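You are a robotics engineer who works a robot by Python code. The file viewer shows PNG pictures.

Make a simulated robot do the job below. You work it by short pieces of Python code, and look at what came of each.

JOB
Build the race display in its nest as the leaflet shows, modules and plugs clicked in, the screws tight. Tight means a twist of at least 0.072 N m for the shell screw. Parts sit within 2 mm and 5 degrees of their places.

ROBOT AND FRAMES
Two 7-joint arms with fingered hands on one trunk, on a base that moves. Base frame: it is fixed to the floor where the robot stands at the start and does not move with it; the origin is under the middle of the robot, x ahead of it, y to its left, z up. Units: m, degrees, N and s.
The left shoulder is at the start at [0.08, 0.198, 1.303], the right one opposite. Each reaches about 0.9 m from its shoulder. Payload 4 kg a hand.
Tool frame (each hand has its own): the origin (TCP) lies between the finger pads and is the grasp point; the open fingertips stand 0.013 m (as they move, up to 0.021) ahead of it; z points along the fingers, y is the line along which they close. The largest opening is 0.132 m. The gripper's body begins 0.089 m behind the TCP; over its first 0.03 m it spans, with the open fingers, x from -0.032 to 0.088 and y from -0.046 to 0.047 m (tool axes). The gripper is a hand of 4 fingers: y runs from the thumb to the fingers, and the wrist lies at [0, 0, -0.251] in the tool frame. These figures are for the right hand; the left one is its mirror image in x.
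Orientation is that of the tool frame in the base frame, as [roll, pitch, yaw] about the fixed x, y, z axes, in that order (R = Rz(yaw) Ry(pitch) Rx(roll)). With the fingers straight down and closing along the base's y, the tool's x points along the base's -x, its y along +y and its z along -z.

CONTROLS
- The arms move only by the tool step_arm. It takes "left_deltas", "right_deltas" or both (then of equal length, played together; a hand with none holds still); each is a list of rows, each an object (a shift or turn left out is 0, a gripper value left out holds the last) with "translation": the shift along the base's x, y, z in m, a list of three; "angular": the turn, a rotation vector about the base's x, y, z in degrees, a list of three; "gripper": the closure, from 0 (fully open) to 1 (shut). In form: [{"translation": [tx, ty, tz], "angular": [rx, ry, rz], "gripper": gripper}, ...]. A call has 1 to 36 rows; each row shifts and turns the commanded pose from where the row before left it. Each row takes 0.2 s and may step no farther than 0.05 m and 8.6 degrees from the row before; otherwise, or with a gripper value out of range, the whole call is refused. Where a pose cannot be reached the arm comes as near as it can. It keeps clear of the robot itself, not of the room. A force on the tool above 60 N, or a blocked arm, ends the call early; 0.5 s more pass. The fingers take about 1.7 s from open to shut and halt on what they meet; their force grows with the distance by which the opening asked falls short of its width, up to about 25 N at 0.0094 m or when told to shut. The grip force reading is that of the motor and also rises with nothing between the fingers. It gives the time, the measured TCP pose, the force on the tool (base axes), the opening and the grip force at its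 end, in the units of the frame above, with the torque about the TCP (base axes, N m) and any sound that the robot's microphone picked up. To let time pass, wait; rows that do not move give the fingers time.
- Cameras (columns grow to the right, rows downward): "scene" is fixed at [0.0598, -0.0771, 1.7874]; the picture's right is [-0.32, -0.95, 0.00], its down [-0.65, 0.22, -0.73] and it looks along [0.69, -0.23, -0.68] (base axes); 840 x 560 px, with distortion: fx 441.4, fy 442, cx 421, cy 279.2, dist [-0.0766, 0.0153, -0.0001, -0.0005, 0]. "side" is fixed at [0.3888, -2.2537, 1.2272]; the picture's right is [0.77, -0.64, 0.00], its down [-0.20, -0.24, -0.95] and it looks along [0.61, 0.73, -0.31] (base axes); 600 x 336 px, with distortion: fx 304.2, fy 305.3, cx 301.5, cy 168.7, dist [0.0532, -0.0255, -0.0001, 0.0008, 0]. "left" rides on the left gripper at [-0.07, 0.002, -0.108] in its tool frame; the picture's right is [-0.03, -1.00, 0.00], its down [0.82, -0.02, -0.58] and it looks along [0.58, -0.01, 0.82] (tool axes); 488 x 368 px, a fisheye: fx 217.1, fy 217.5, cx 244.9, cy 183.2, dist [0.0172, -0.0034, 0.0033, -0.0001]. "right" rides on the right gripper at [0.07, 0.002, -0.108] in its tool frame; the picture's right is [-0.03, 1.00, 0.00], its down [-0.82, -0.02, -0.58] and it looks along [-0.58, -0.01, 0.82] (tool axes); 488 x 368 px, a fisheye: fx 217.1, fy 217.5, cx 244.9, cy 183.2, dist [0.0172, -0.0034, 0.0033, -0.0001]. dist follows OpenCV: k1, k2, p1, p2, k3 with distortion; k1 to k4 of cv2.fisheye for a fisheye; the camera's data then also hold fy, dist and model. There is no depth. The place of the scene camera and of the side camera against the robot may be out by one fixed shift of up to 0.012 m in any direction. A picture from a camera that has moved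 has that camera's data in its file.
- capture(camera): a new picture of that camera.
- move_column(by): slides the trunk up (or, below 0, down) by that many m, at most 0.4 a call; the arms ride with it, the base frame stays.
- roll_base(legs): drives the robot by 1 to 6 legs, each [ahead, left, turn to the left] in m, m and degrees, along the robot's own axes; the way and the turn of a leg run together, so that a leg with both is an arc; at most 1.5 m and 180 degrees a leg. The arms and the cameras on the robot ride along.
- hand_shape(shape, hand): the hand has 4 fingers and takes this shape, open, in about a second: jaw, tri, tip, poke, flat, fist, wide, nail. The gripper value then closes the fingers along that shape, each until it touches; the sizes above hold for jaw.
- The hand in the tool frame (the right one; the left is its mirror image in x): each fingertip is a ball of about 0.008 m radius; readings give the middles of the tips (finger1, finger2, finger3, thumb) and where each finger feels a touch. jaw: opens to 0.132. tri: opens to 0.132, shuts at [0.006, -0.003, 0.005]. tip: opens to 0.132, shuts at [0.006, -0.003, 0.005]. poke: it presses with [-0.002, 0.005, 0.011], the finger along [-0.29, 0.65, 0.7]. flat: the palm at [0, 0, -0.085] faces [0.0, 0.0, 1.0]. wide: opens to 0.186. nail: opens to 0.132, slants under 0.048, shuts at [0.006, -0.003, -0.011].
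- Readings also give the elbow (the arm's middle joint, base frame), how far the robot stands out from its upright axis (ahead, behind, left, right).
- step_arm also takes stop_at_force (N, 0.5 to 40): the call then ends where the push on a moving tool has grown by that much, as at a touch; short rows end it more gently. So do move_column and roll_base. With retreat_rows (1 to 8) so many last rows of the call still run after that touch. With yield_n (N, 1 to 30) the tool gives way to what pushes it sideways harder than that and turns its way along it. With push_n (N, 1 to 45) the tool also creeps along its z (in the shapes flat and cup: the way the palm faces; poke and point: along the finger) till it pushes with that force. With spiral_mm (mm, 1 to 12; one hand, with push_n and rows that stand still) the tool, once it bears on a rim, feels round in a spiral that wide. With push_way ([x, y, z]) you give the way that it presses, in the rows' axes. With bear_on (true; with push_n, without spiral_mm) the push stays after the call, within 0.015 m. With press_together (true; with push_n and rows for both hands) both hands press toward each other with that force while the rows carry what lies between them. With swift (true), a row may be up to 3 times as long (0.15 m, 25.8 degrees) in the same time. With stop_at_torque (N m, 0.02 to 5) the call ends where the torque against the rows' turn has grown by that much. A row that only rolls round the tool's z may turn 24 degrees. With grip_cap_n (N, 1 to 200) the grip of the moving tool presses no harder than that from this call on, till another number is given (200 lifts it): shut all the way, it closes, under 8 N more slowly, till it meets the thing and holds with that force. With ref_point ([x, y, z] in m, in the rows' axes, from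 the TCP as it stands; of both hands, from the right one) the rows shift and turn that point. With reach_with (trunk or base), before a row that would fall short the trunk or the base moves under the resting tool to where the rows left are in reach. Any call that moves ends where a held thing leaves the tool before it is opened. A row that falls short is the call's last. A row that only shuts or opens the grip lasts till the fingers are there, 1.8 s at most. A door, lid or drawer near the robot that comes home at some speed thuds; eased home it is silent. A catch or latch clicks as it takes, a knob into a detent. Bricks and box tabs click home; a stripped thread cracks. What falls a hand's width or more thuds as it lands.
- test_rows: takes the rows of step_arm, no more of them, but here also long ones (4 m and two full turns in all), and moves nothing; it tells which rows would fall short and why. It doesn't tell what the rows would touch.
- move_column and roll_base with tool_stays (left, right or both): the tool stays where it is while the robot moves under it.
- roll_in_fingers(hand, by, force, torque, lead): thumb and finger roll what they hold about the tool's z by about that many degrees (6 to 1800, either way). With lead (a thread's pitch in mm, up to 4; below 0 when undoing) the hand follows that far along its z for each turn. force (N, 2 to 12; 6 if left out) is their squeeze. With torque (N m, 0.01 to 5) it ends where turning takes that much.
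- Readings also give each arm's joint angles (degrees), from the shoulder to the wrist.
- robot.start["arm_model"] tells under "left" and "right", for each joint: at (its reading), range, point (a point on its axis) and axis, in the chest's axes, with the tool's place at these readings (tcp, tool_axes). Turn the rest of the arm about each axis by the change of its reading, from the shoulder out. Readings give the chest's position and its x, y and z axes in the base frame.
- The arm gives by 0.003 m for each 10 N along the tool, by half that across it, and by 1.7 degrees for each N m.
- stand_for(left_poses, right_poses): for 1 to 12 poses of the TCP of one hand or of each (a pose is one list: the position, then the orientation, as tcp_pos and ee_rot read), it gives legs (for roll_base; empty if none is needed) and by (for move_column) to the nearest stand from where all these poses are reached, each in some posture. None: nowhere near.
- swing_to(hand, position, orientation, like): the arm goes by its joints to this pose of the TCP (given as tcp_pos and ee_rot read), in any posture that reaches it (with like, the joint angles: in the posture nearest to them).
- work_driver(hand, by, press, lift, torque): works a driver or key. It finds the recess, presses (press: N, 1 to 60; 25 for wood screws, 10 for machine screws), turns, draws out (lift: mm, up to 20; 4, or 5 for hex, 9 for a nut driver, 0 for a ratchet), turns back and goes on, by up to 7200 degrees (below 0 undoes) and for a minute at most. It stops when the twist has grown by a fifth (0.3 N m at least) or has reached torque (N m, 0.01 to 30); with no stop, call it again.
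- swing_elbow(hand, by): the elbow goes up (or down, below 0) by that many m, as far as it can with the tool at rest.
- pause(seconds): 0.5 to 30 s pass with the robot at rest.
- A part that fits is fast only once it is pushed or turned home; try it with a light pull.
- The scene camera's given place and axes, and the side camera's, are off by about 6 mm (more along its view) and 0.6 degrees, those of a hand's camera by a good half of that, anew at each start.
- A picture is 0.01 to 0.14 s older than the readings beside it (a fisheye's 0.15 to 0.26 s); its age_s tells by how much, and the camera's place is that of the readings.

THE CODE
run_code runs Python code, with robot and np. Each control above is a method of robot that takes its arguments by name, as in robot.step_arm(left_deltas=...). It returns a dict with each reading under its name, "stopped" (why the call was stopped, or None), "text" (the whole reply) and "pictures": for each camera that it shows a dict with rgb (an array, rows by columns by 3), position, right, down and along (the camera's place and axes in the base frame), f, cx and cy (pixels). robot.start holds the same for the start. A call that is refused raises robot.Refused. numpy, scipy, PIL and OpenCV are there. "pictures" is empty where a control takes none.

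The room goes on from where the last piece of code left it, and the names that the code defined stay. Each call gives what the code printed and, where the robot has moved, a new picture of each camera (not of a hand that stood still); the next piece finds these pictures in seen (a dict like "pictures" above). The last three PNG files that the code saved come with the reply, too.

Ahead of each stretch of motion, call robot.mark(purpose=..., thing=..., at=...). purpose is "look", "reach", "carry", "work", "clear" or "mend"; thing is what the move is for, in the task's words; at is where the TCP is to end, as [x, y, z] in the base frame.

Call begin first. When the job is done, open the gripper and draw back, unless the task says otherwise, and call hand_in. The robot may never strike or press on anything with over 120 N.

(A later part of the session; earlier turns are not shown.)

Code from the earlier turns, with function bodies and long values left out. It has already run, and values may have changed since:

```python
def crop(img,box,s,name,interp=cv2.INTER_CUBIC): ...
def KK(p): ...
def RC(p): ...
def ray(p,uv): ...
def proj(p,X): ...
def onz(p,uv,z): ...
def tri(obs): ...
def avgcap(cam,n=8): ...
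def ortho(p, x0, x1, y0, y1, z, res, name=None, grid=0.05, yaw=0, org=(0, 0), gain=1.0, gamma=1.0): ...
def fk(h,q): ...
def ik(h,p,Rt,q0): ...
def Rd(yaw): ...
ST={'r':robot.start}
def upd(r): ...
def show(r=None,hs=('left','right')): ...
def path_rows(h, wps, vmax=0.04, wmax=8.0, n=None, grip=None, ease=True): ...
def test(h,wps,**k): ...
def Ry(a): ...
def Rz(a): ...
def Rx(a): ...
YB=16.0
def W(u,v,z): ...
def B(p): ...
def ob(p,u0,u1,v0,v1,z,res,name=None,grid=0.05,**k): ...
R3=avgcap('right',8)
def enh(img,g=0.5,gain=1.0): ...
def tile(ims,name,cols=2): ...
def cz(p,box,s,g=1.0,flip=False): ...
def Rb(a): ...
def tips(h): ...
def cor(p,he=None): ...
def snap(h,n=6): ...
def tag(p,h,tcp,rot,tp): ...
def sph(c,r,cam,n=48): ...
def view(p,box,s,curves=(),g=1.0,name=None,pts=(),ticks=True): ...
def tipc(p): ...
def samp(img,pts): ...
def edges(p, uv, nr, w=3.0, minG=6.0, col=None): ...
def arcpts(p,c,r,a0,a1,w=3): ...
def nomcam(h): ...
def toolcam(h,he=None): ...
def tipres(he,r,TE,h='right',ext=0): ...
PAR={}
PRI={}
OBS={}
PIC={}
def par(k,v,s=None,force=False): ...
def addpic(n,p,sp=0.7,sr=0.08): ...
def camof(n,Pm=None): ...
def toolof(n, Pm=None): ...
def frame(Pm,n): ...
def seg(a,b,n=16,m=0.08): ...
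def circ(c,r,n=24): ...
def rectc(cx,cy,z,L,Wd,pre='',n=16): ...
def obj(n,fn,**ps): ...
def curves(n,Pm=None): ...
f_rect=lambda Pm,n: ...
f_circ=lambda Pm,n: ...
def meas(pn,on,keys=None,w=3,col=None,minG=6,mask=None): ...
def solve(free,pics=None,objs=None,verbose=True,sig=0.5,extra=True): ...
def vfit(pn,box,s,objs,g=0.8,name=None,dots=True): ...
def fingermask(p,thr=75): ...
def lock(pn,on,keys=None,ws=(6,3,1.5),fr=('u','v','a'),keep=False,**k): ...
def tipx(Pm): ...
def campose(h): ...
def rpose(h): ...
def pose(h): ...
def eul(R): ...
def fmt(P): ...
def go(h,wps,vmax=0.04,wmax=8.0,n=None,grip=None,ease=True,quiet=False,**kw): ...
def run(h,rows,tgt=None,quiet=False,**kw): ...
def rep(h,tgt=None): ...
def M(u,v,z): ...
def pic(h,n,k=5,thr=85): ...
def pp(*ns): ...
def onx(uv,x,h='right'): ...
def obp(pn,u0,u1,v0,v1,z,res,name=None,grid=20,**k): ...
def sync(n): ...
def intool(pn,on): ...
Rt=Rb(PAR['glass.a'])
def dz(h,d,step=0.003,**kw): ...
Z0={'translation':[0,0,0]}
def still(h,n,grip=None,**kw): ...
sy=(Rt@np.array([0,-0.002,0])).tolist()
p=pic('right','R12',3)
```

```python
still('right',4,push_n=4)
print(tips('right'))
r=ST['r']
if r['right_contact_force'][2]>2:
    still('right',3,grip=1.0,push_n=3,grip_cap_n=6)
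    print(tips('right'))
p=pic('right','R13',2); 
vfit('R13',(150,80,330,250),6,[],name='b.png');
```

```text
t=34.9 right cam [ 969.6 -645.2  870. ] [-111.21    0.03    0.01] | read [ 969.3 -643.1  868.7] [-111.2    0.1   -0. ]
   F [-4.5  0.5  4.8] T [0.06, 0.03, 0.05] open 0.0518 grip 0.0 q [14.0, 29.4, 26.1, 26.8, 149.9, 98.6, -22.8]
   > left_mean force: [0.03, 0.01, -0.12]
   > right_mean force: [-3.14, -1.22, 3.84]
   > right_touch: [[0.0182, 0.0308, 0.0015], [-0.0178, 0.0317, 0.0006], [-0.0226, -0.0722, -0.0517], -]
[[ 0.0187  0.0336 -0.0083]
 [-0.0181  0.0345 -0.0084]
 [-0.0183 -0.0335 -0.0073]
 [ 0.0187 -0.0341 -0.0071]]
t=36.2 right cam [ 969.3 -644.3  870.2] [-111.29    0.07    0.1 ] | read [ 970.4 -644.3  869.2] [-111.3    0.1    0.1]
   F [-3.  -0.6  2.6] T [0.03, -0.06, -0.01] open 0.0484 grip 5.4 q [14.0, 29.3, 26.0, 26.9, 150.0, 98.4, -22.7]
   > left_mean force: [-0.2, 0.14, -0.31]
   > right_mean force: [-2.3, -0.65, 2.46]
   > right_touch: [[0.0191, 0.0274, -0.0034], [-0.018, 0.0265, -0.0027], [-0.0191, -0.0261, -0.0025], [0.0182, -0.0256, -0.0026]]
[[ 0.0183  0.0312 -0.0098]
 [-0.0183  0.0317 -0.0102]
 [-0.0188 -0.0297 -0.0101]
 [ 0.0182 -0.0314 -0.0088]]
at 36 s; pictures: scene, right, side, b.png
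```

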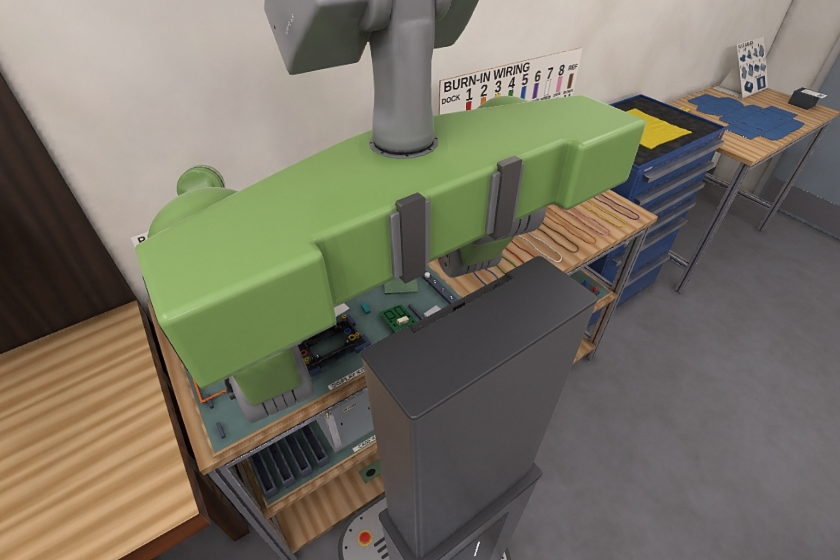

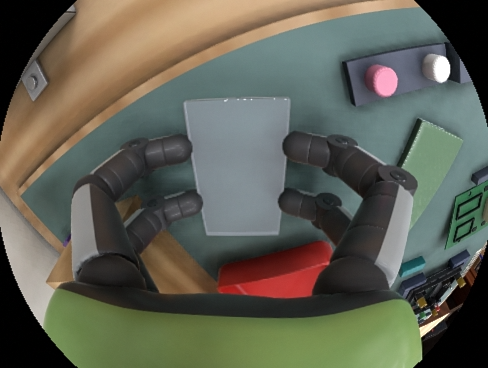

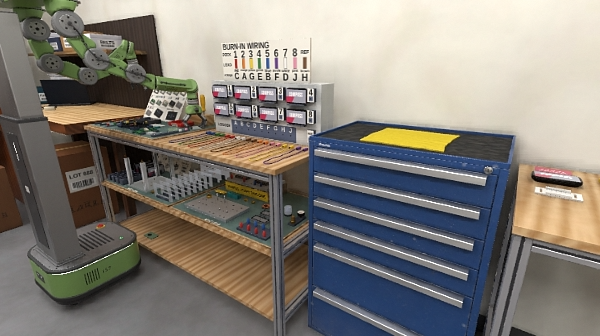

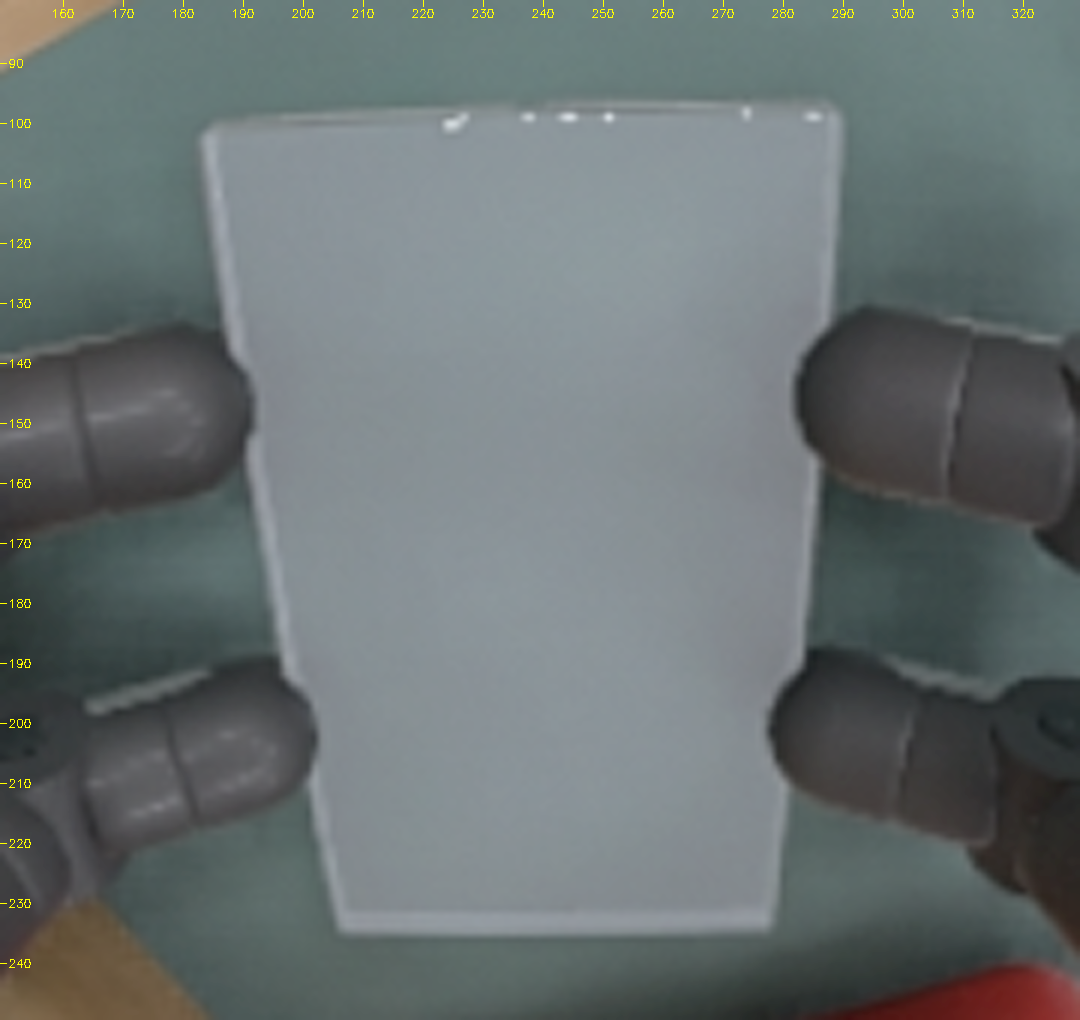

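```python
robot.mark(purpose='carry',thing='glass (step 2)',at=W(0.776,-0.305,0.885).tolist())
a=W(-0.001,0,0)
run('right',[{'translation':(a+[0,0,0.004]).tolist()},{'translation':(a+[0,0,0.008]).tolist()},{'translation':(a+[0,0,0.008]).tolist()},{'translation':(a+[0,0,0.008]).tolist()}])
print(tips('right'))
p=pic('right','R14',3)
vfit('R14',(150,80,330,250),6,[],name='b.png');
```

```text
t=37.5 right cam [ 964.6 -645.3  894.9] [-111.29   -0.      0.1 ] | read [ 965.9 -645.3  896.5] [-111.2    0.     0.1]
   F [ 0.1 -0.7 -0.7] T [0.04, -0.03, -0.02] open 0.0468 grip 5.6 q [14.3, 24.0, 33.6, 29.7, 146.7, 105.5, -26.2]
   > right_touch: [[0.0181, 0.0272, -0.0018], [-0.0185, 0.0269, -0.0022], [-0.0185, -0.0276, -0.0025], [0.018, -0.0267, -0.0019]]
[[ 0.0183  0.0312 -0.0098]
 [-0.0175  0.0303 -0.01  ]
 [-0.0188 -0.0297 -0.0101]
 [ 0.0182 -0.0314 -0.0088]]
at 37 s; pictures: scene, right, side, b.png
```

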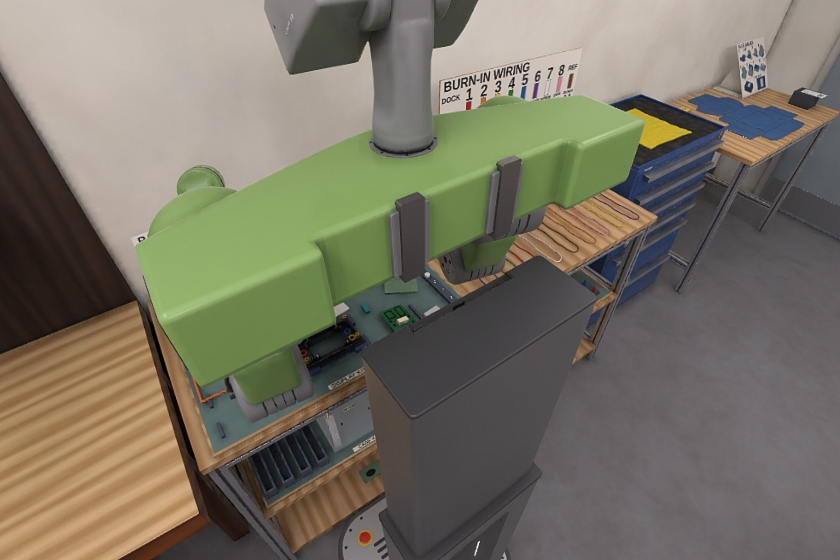

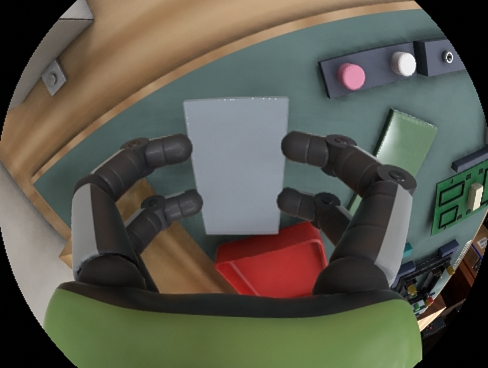

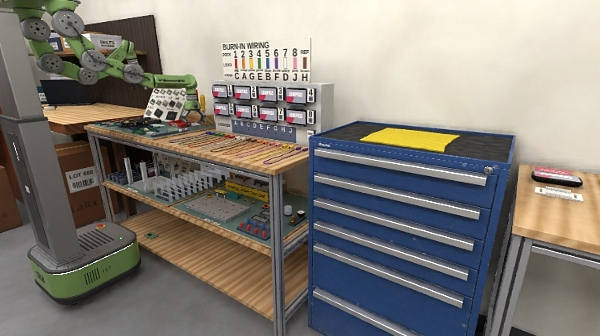

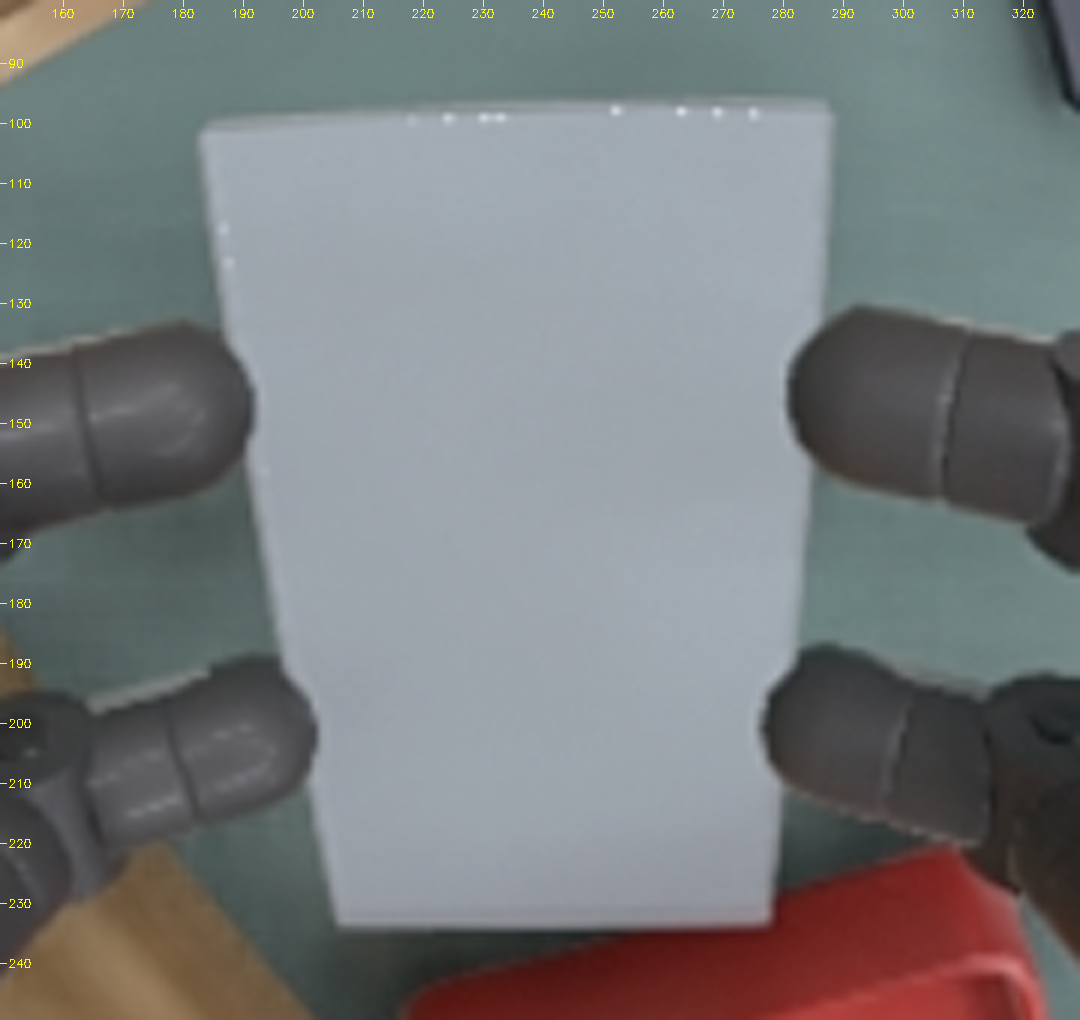

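```python
wp=[(M(950,-630,935),None),(M(800,-420,945),Rb(-93)),(M(776,-312,938),Rb(-90))]
test('right',wp,vmax=0.03)
go('right',wp,vmax=0.03)
p=pic('right','R15',6); del p['fm']
view(p,(100,0,400,260),5,g=0.6,name='a.png');
```

```text
15 every row is in reach
right fingertips at the last pose, as now bent (base frame): [[0.808, -0.11, 0.949], [0.799, -0.075, 0.949], [0.857, -0.058, 0.949], [0.868, -0.093, 0.948]]
t=41.6 right cam [ 777.8 -310.4  936. ] [-89.95   0.21  -0.21] | read [ 779.  -308.6  935.1] [-90.    0.2  -0.2] | aim [ 776. -312.  938.] [-90.   0.  -0.]
   F [-0.8  0.1 -0.5] T [-0.02, -0.01, 0.02] open 0.0469 grip 6.1 q [-31.4, -20.0, 63.1, 59.3, 134.4, 128.2, -14.2]
   > right_touch: [[0.02, 0.0271, -0.0009], [-0.0206, 0.0264, -0.0025], [-0.0184, -0.0269, -0.0017], [0.0196, -0.0277, -0.0006]]
at 42 s; pictures: scene, right, side, a.png
```

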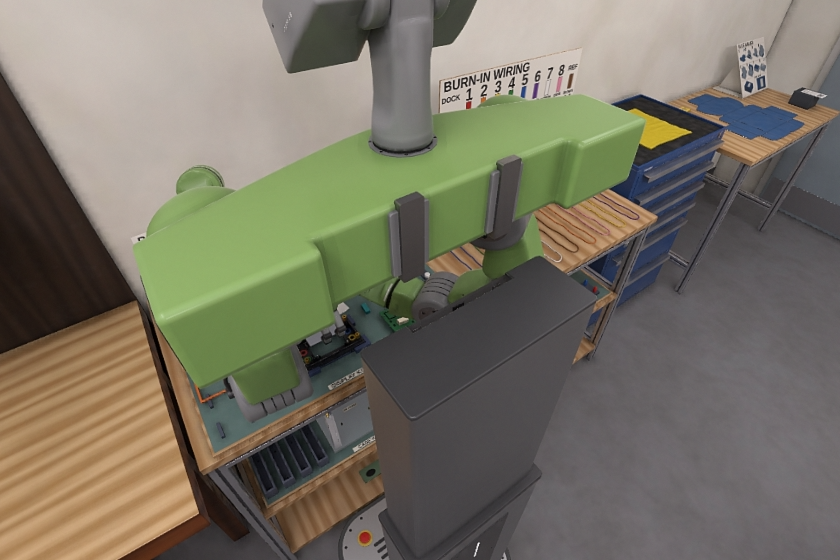

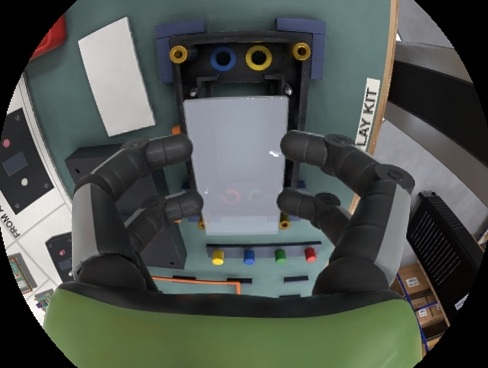

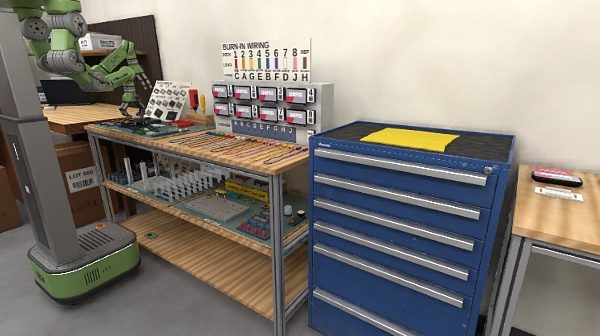

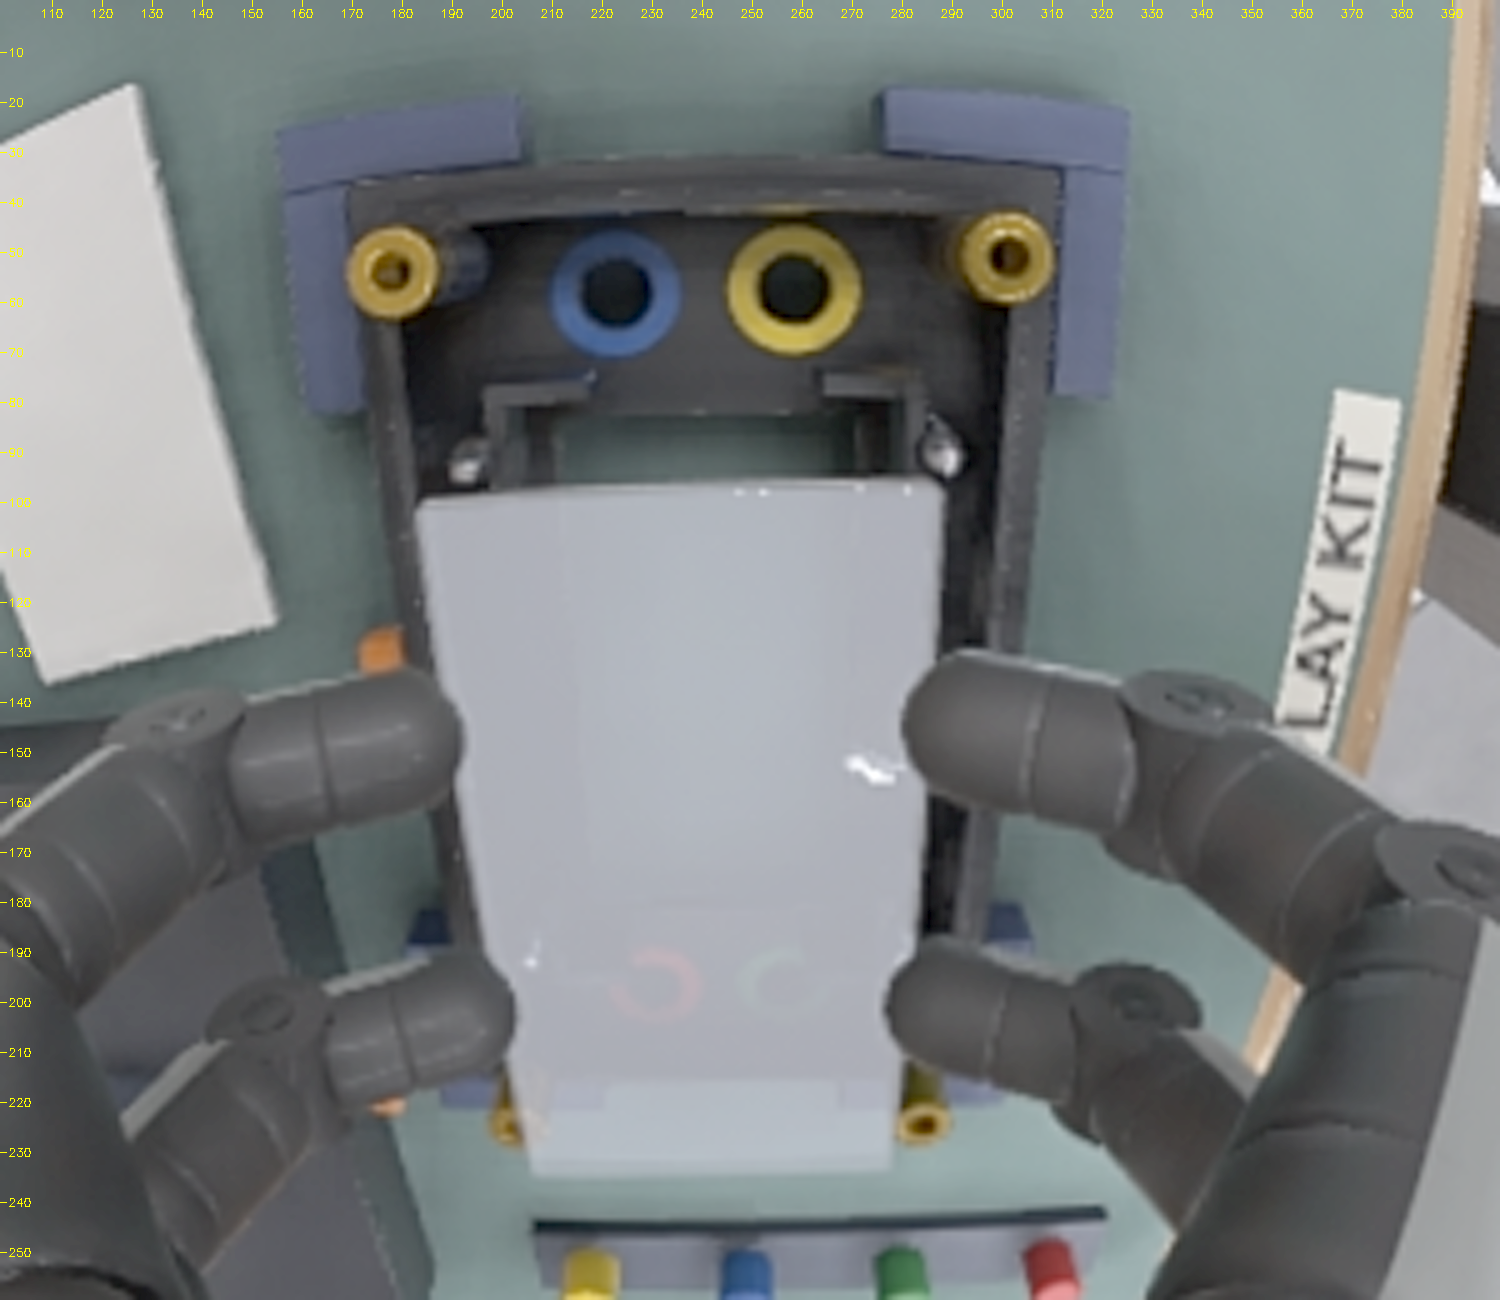

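```python
def T3(*obs):
    X,e=tri([(camof(n),uv) for n,uv in obs]); return np.round(B(X)*1000,1),e
print('blue',T3(('R15',(222.8,58)),('R3',(361.7,68.3))))
print('yellow',T3(('R15',(258.5,57.5)),('R3',(363.5,52.5))))
print('red',T3(('R15',(230.8,196.7)),('R3',(419.2,81.2))))
print('green',T3(('R15',(256,196.5)),('R3',(421.8,68.2))))
print('post far R',T3(('R15',(178,54.2)),('R3',(365.7,85.7))))
print('post near R',T3(('R15',(301.2,51.2)),('R3',(371.5,37.5))))
print('pin far R',T3(('R15',(193,93)),('R3',(377.7,84.2))))
print('pin near R',T3(('R15',(288,90.5)),('R3',(383.3,44))))
def f_front(Pm,n):
    g=lambda k:Pm[n+'.'+k]; C={}
    for nm,sx,sy in (('blue',1,-1),('yellow',-1,-1),('red',1,1),('green',-1,1)):
        C[nm]=circ((sx*g('rx_'),sy*g('ry_'),0),g('ro')); 
        C['p_'+nm]=circ((sx*g('px'),sy*g('py'),g('pz')),g('pr'),16); C['h_'+nm]=circ((sx*g('px'),sy*g('py'),g('pz')),g('ph'),12)
        C['i_'+nm]=circ((sx*g('rx_'),sy*g('ry_'),0),g('ri'),16)
    return C
obj('front',f_front,u=776,v=-304,z=878,a=(0,2),rx_=12.5,ry_=63,ro=9.5,ri=5.3,px=37,py=70,pz=30,pr=5.5,ph=2.2)
tile([vfit('R15',(150,10,340,250),4,['front'],0.6),vfit('R3',(335,10,445,120),8,['front'],0.6)],'a.png')
```

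```text
blue (array([ 787.3, -370.3,  884.6]), [[0.9, -0.1], [0.0, 0.4]])
yellow (array([ 761.9, -369.8,  883.8]), [[1.1, 0.1], [-0.1, 0.5]])
red (array([ 787.1, -256.6,  896.9]), [[0.5, -0.3], [0.1, 0.3]])
green (array([ 764. , -250.2,  890.3]), [[1.0, 0.3], [-0.2, 0.5]])
post far R (array([ 810.4, -376.6,  915.2]), [[1.2, -0.5], [0.1, 0.5]])
post near R (array([ 738.7, -375.7,  913.8]), [[1.3, 0.4], [-0.2, 0.5]])
pin far R (array([ 806.2, -349.9,  905.6]), [[0.8, -0.3], [0.1, 0.3]])
pin near R (array([ 743.7, -349.1,  905. ]), [[1.8, 0.5], [-0.3, 0.7]])
at 42 s; pictures: a.png
```

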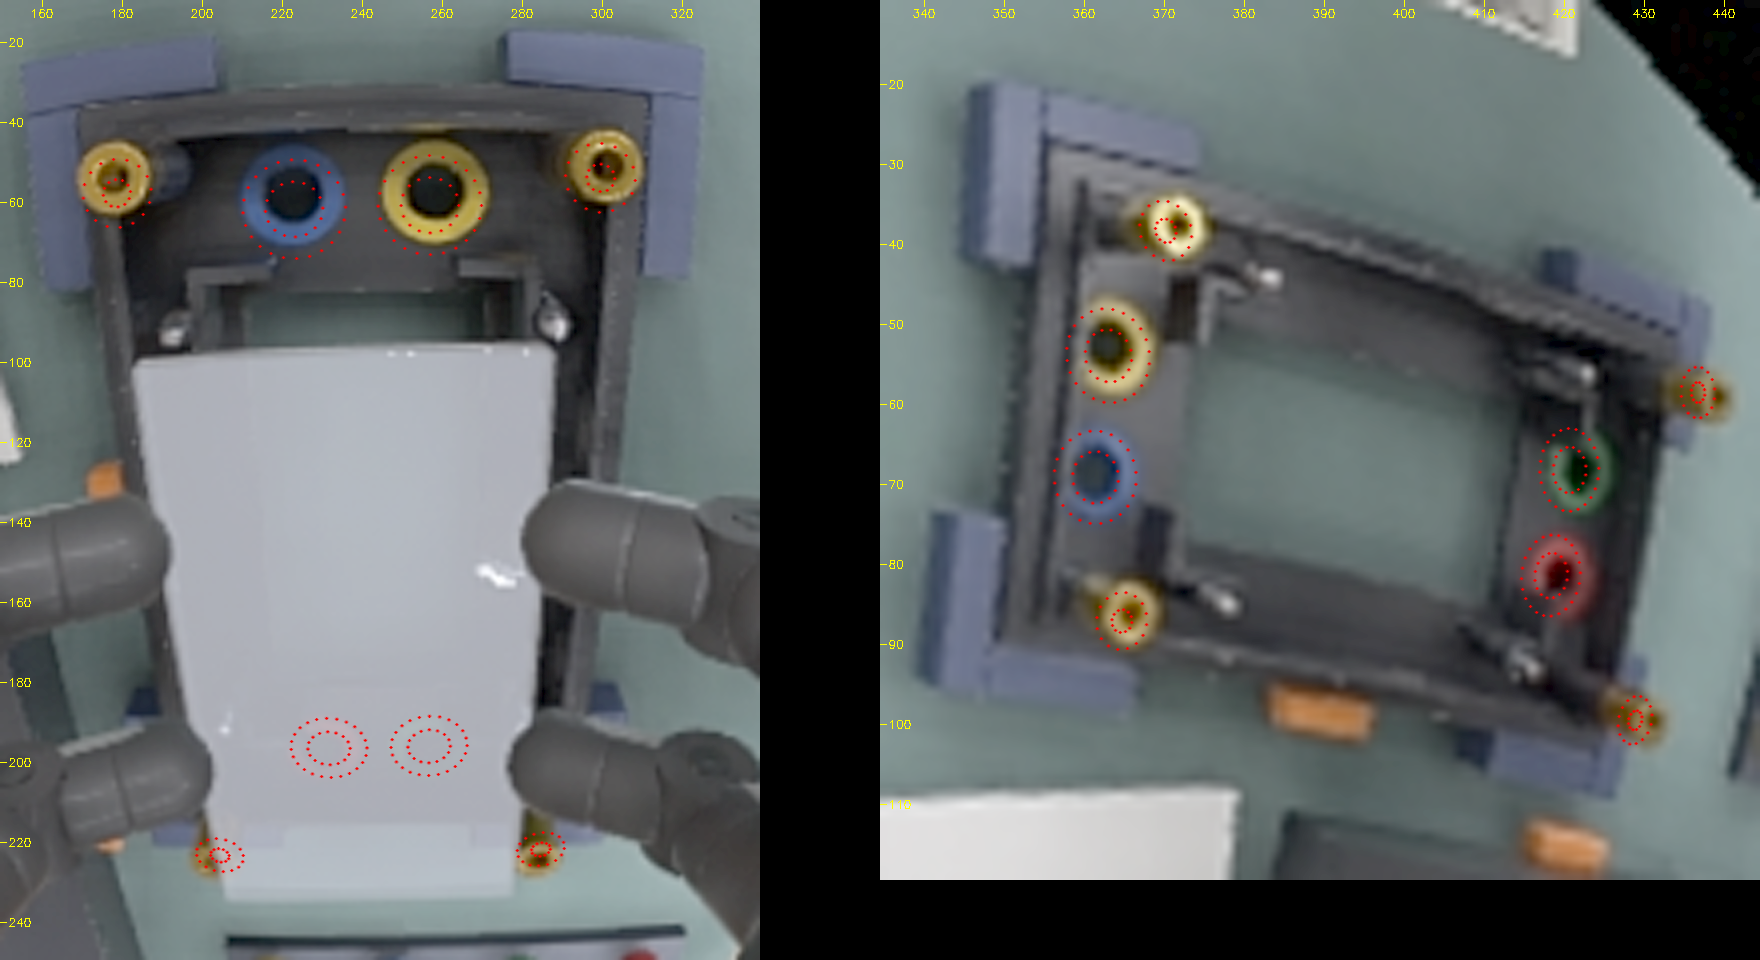

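```python
def f_front(Pm,n):
    g=lambda k:Pm[n+'.'+k]; C={}
    for nm,sx,sy in (('blue',1,-1),('yellow',-1,-1),('red',1,1),('green',-1,1)):
        C[nm]=circ((sx*g('rx_'),sy*g('ry_'),0),g('ro')); C['c_'+nm]=np.array([[sx*g('rx_'),sy*g('ry_'),0.]])
        C['p_'+nm]=circ((sx*g('px'),sy*g('py'),g('pz')),g('pr'),16); C['pc_'+nm]=np.array([[sx*g('px'),sy*g('py'),g('pz')]])
        C['n_'+nm]=np.array([[sx*g('nx'),sy*g('ny'),g('nz')]])
    return C
obj('front',f_front,u=775,v=-306,z=881,a=(0,2),rx_=12.5,ry_=64,ro=9.3,px=36,py=70,pz=31,pr=5.5,nx=31.5,ny=43,nz=22)
def pt(pn,on,k,uv,i=0): OBS[(pn,on,k)]=(np.array([i,i]),np.array([uv,uv],float),np.array([[1.,0],[0,1.]]))
for k,uv in dict(c_blue=(222.8,58),c_yellow=(258.5,57.5),pc_blue=(178,54.2),pc_yellow=(301.2,51.2),pc_green=(284.4,224.6),pc_red=(202.8,225.2),n_blue=(193,93),n_yellow=(288,90.8),c_red=(230.8,196.7)).items(): pt('R15','front',k,uv)
for k,uv in dict(c_blue=(361.7,68.3),c_yellow=(363.5,52.5),c_red=(419.2,81.2),c_green=(421.8,68.2),pc_blue=(365.7,85.7),pc_yellow=(371.5,37.5),pc_green=(439.3,59.2),pc_red=(431.2,99.3),n_blue=(377.7,84.7),n_yellow=(383.3,44),n_green=(422.8,56),n_red=(415.5,92.5)).items(): pt('R3','front',k,uv)
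RP=['pic.R3','pic.R4','pic.R5','pic.R6','pic.R15']
solve(['front','pic.R15'],verbose=False,extra=False)
R3.pop('fm',None)
CW={'blue':[0,-.3,-1],'yellow':[-.7,-.7,0],'red':[-1,0,0],'green':[0,-1,0]}
def mfront(pn,rings,posts,w=1.5):
    for c in rings: meas(pn,'front',[c],w,CW[c],4)
    for c in posts:
        k,sel=(c,None) if isinstance(c,str) else c
        meas(pn,'front',[('p_'+k,sel) if sel is not None else 'p_'+k],w,[-.7,-.55,.4],8)
for it in range(2):
    mfront('R15',['blue','yellow'],['blue','yellow']); mfront('R3',['blue','yellow','red','green'],['yellow','blue'])
    solve(['he.right','glass','lcd','pink','white','tipr','tipe','front']+RP,pics=[k[4:] for k in RP],verbose=False)
pp('he.right','front','pic.R15','pic.R3','glass','lcd')
# the glass in the hand
obj('hg',f_rect,u=776,v=-303,z=937,a=-90,rx=(0,3),ry=(0,3),L=(PAR['glass.L'],0.01),W=(PAR['glass.W'],0.01))
fingermask(PIC['R15'],0); 
def nofing(uv): return ~(((uv[:,1]>126)&(uv[:,1]<170))|((uv[:,1]>183)&(uv[:,1]<222)&((uv[:,0]<210)|(uv[:,0]>272))))
lock('R15','hg',fr=('u','v','a','z','rx','ry'),keep=True,col=[-.6,-.6,-.6],mask=nofing); pp('hg'); print(intool('R15','hg'))
tile([vfit('R15',(150,10,340,250),4,['front','hg'],0.6),vfit('R3',(335,10,445,120),8,['front'],0.6)],'a.png')
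```

```text
he.right {'0': 4.05, '1': 4.22, '2': -0.08, '3': -0.04, '4': -0.14, '5': -0.03}
front {'u': 775.79, 'v': -306.17, 'z': 882.1, 'a': -0.55, 'rx_': 12.74, 'ry_': 63.38, 'ro': 9.27, 'ri': 5.3, 'px': 36.08, 'py': 69.82, 'pz': 31.63, 'pr': 5.43, 'ph': 2.2, 'nx': 31.95, 'ny': 42.1, 'nz': 19.25}
pic.R15 {'0': -0.36, '1': 0.09, '2': 0.19, '3': 0.01, '4': 0.01, '5': -0.01}
pic.R3 {'0': 0.64, '1': 0.54, '2': 0.04, '3': 0.03, '4': -0.05, '5': 0.04}
glass {'u': 973.57, 'v': -637.91, 'z': 871.04, 'a': -111.34, 'L': 98.76, 'W': 54.41}
lcd {'u': 853.33, 'v': -582.17, 'z': 873.95, 'a': -120.62, 'L': 98.31, 'W': 53.02}
hg {'u': 777.35, 'v': -303.3, 'z': 938.39, 'a': -89.7, 'rx': -0.04, 'ry': 1.52, 'L': 98.76, 'W': 54.41}
(array([-6.93,  0.18, -2.2 ]), array([-0.26, -1.29,  0.17]))
at 42 s; pictures: a.png
```

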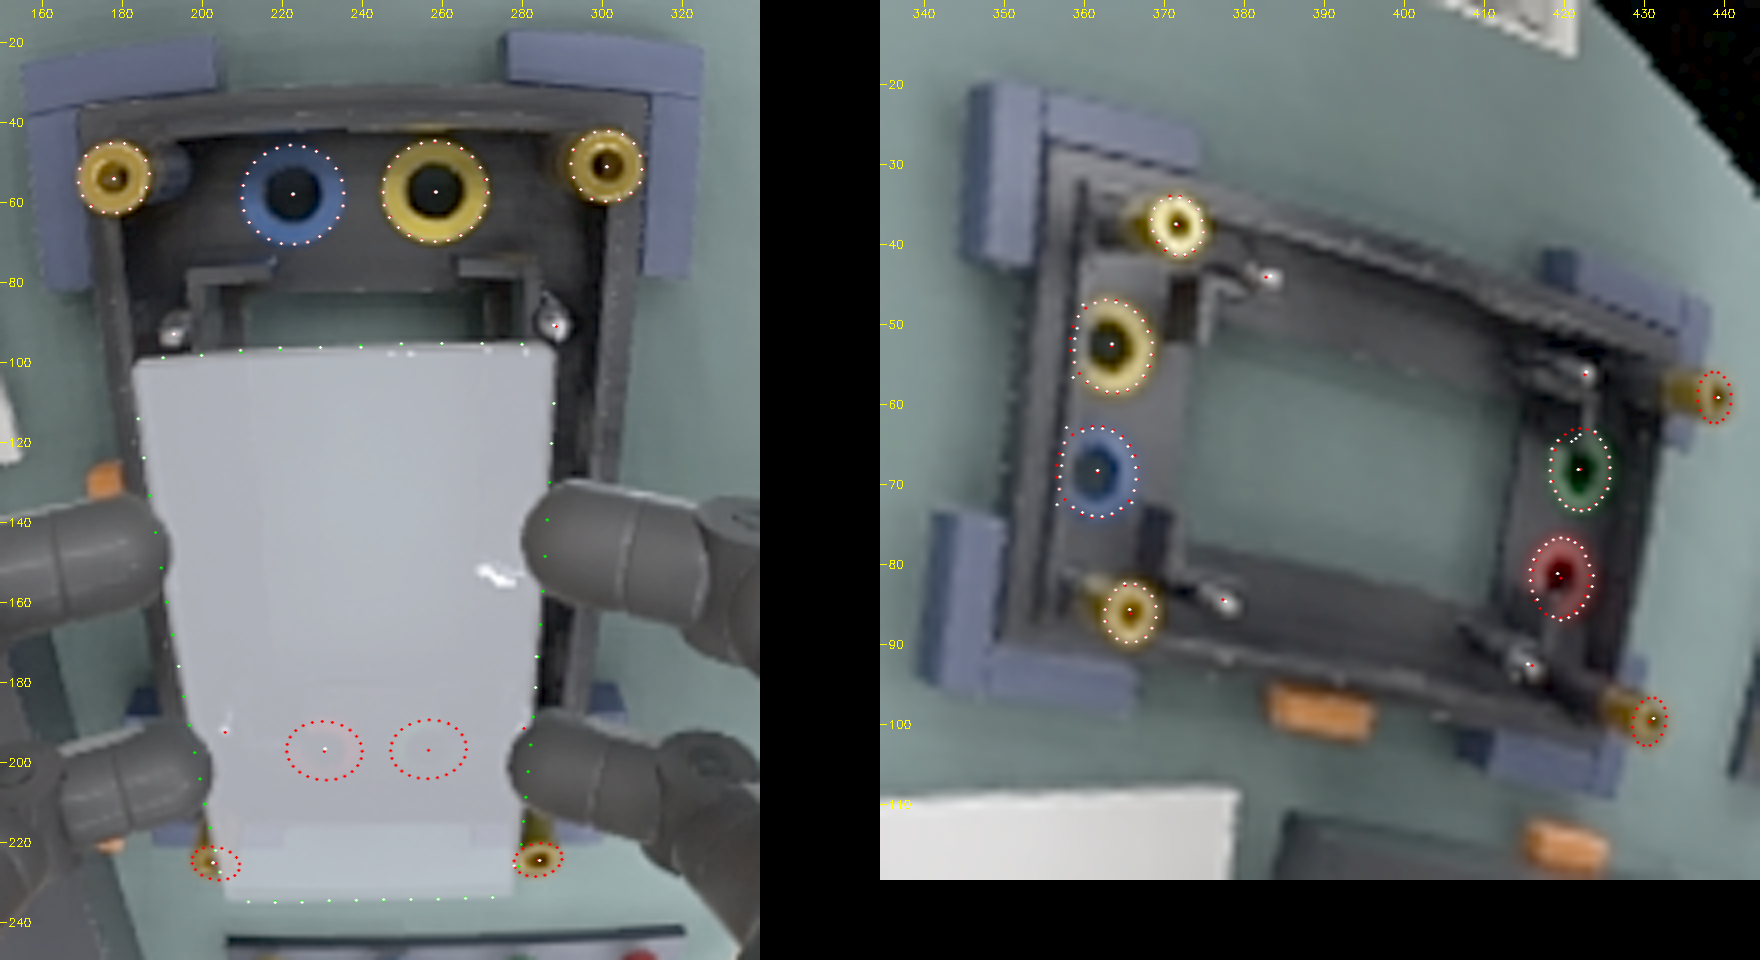

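```python
def obo(pn,on,x0,x1,y0,y1,z,res,name=None,grid=10,gamma=0.6):
    o,R=frame(PAR,on); q=camof(pn)
    return ortho(q,x0/1e3,x1/1e3,y0/1e3,y1/1e3,o[2]+z/1e3,res/1e3,name,grid/1e3,yaw=YB+PAR.get(on+'.a',0),org=o[:2],gamma=gamma)
tile([obo('R15','front',-55,55,-90,-25,13,0.1,gamma=0.5),obo('R3','front',-55,55,-90,-25,13,0.1,gamma=0.5)],'a.png')
```

```text
at 42 s; pictures: a.png
```

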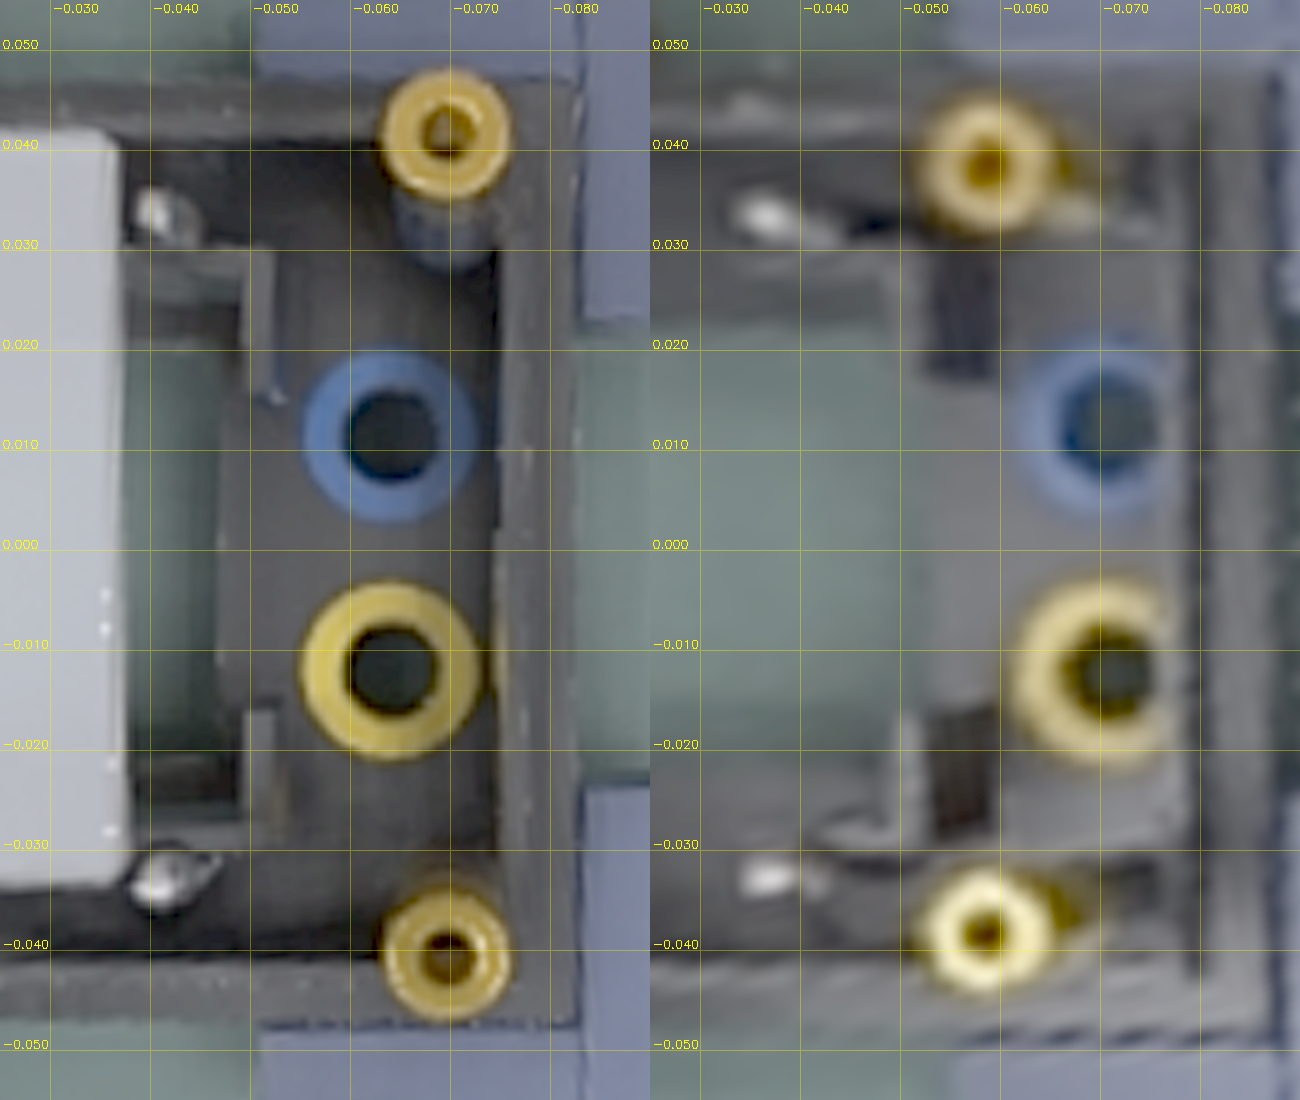

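```python
def aimfor(pn,on,u,v,z,a):
    # level tool pose that brings held object 'on' (as fitted in picture pn) to u,v,z with angle a
    t,R=toolof(pn); o,Ro=frame(PAR,on); loc=R.T@(o-t); da=a-PAR.get(on+'.a',a)
    Rn=Rb(eul(R)[0]+da); return M(u,v,z)-Rn@loc,Rn
sync('R15')
F=lambda k:PAR['front.'+k]
go('right',[aimfor('R15','hg',F('u'),F('v'),F('z')+19,F('a')-90)],vmax=0.012)
def carry(on,pn0,pn1):
    t0,R0_=toolof(pn0); t1,R1_=toolof(pn1); o,Ro=frame(PAR,on); o1=B(t1+R1_@R0_.T@(o-t0))*1000
    PAR[on+'.u'],PAR[on+'.v'],PAR[on+'.z']=o1
    if on+'.a' in PAR: PAR[on+'.a']+=eul(R1_)[0]-eul(R0_)[0]
    for k in 'uvza':
        if on+'.'+k in PAR: PRI[on+'.'+k]=(PAR[on+'.'+k],PRI[on+'.'+k][1])
def drop(on):
    for k in [k for k in OBS if k[1]==on]: del OBS[k]
def lockfront(pn,rings,posts):
    for w in (4,2,1.5):
        mfront(pn,rings,posts,w); solve(['pic.'+pn],[pn],['front'],False,extra=False)
p=pic('right','R16',6); del p['fm']
lockfront('R16',['blue','yellow'],['blue','yellow'])
drop('hg'); carry('hg','R15','R16'); lock('R16','hg',fr=('u','v','a','z','rx','ry'),ws=(3,1.5),keep=True,col=[-.6,-.6,-.6],mask=nofing); pp('hg','pic.R16'); print(intool('R16','hg'))
vfit('R16',(140,30,345,260),6,['front','hg'],0.55,name='a.png',dots=False);
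```

```text
t=43.1 right cam [ 776.7 -315.1  901.8] [-90.5   -0.16   0.13] | read [ 775.2 -313.9  900.6] [-90.5   0.    0.2] | aim [ 775.9 -313.1  898.9] [-90.8   0.   -0. ]
   F [-0.5  0.4 -0.5] T [0.02, -0.03, 0.0] open 0.0472 grip 6.4 q [-31.3, -19.1, 57.5, 60.1, 137.9, 121.6, -9.9]
   > right_touch: [[0.02, 0.0272, -0.0004], [-0.0196, 0.0267, -0.002], [-0.0187, -0.0269, -0.0016], [0.0189, -0.027, -0.001]]
hg {'u': 776.09, 'v': -307.88, 'z': 904.89, 'a': -90.34, 'rx': -0.55, 'ry': 0.82, 'L': 98.76, 'W': 54.41}
pic.R16 {'0': -0.72, '1': 0.12, '2': 0.8, '3': 0.0, '4': 0.02, '5': 0.0}
(array([-6.91, -0.06, -2.29]), array([-0.15, -0.97, -0.67]))
at 43 s; pictures: scene, right, side, a.png
```

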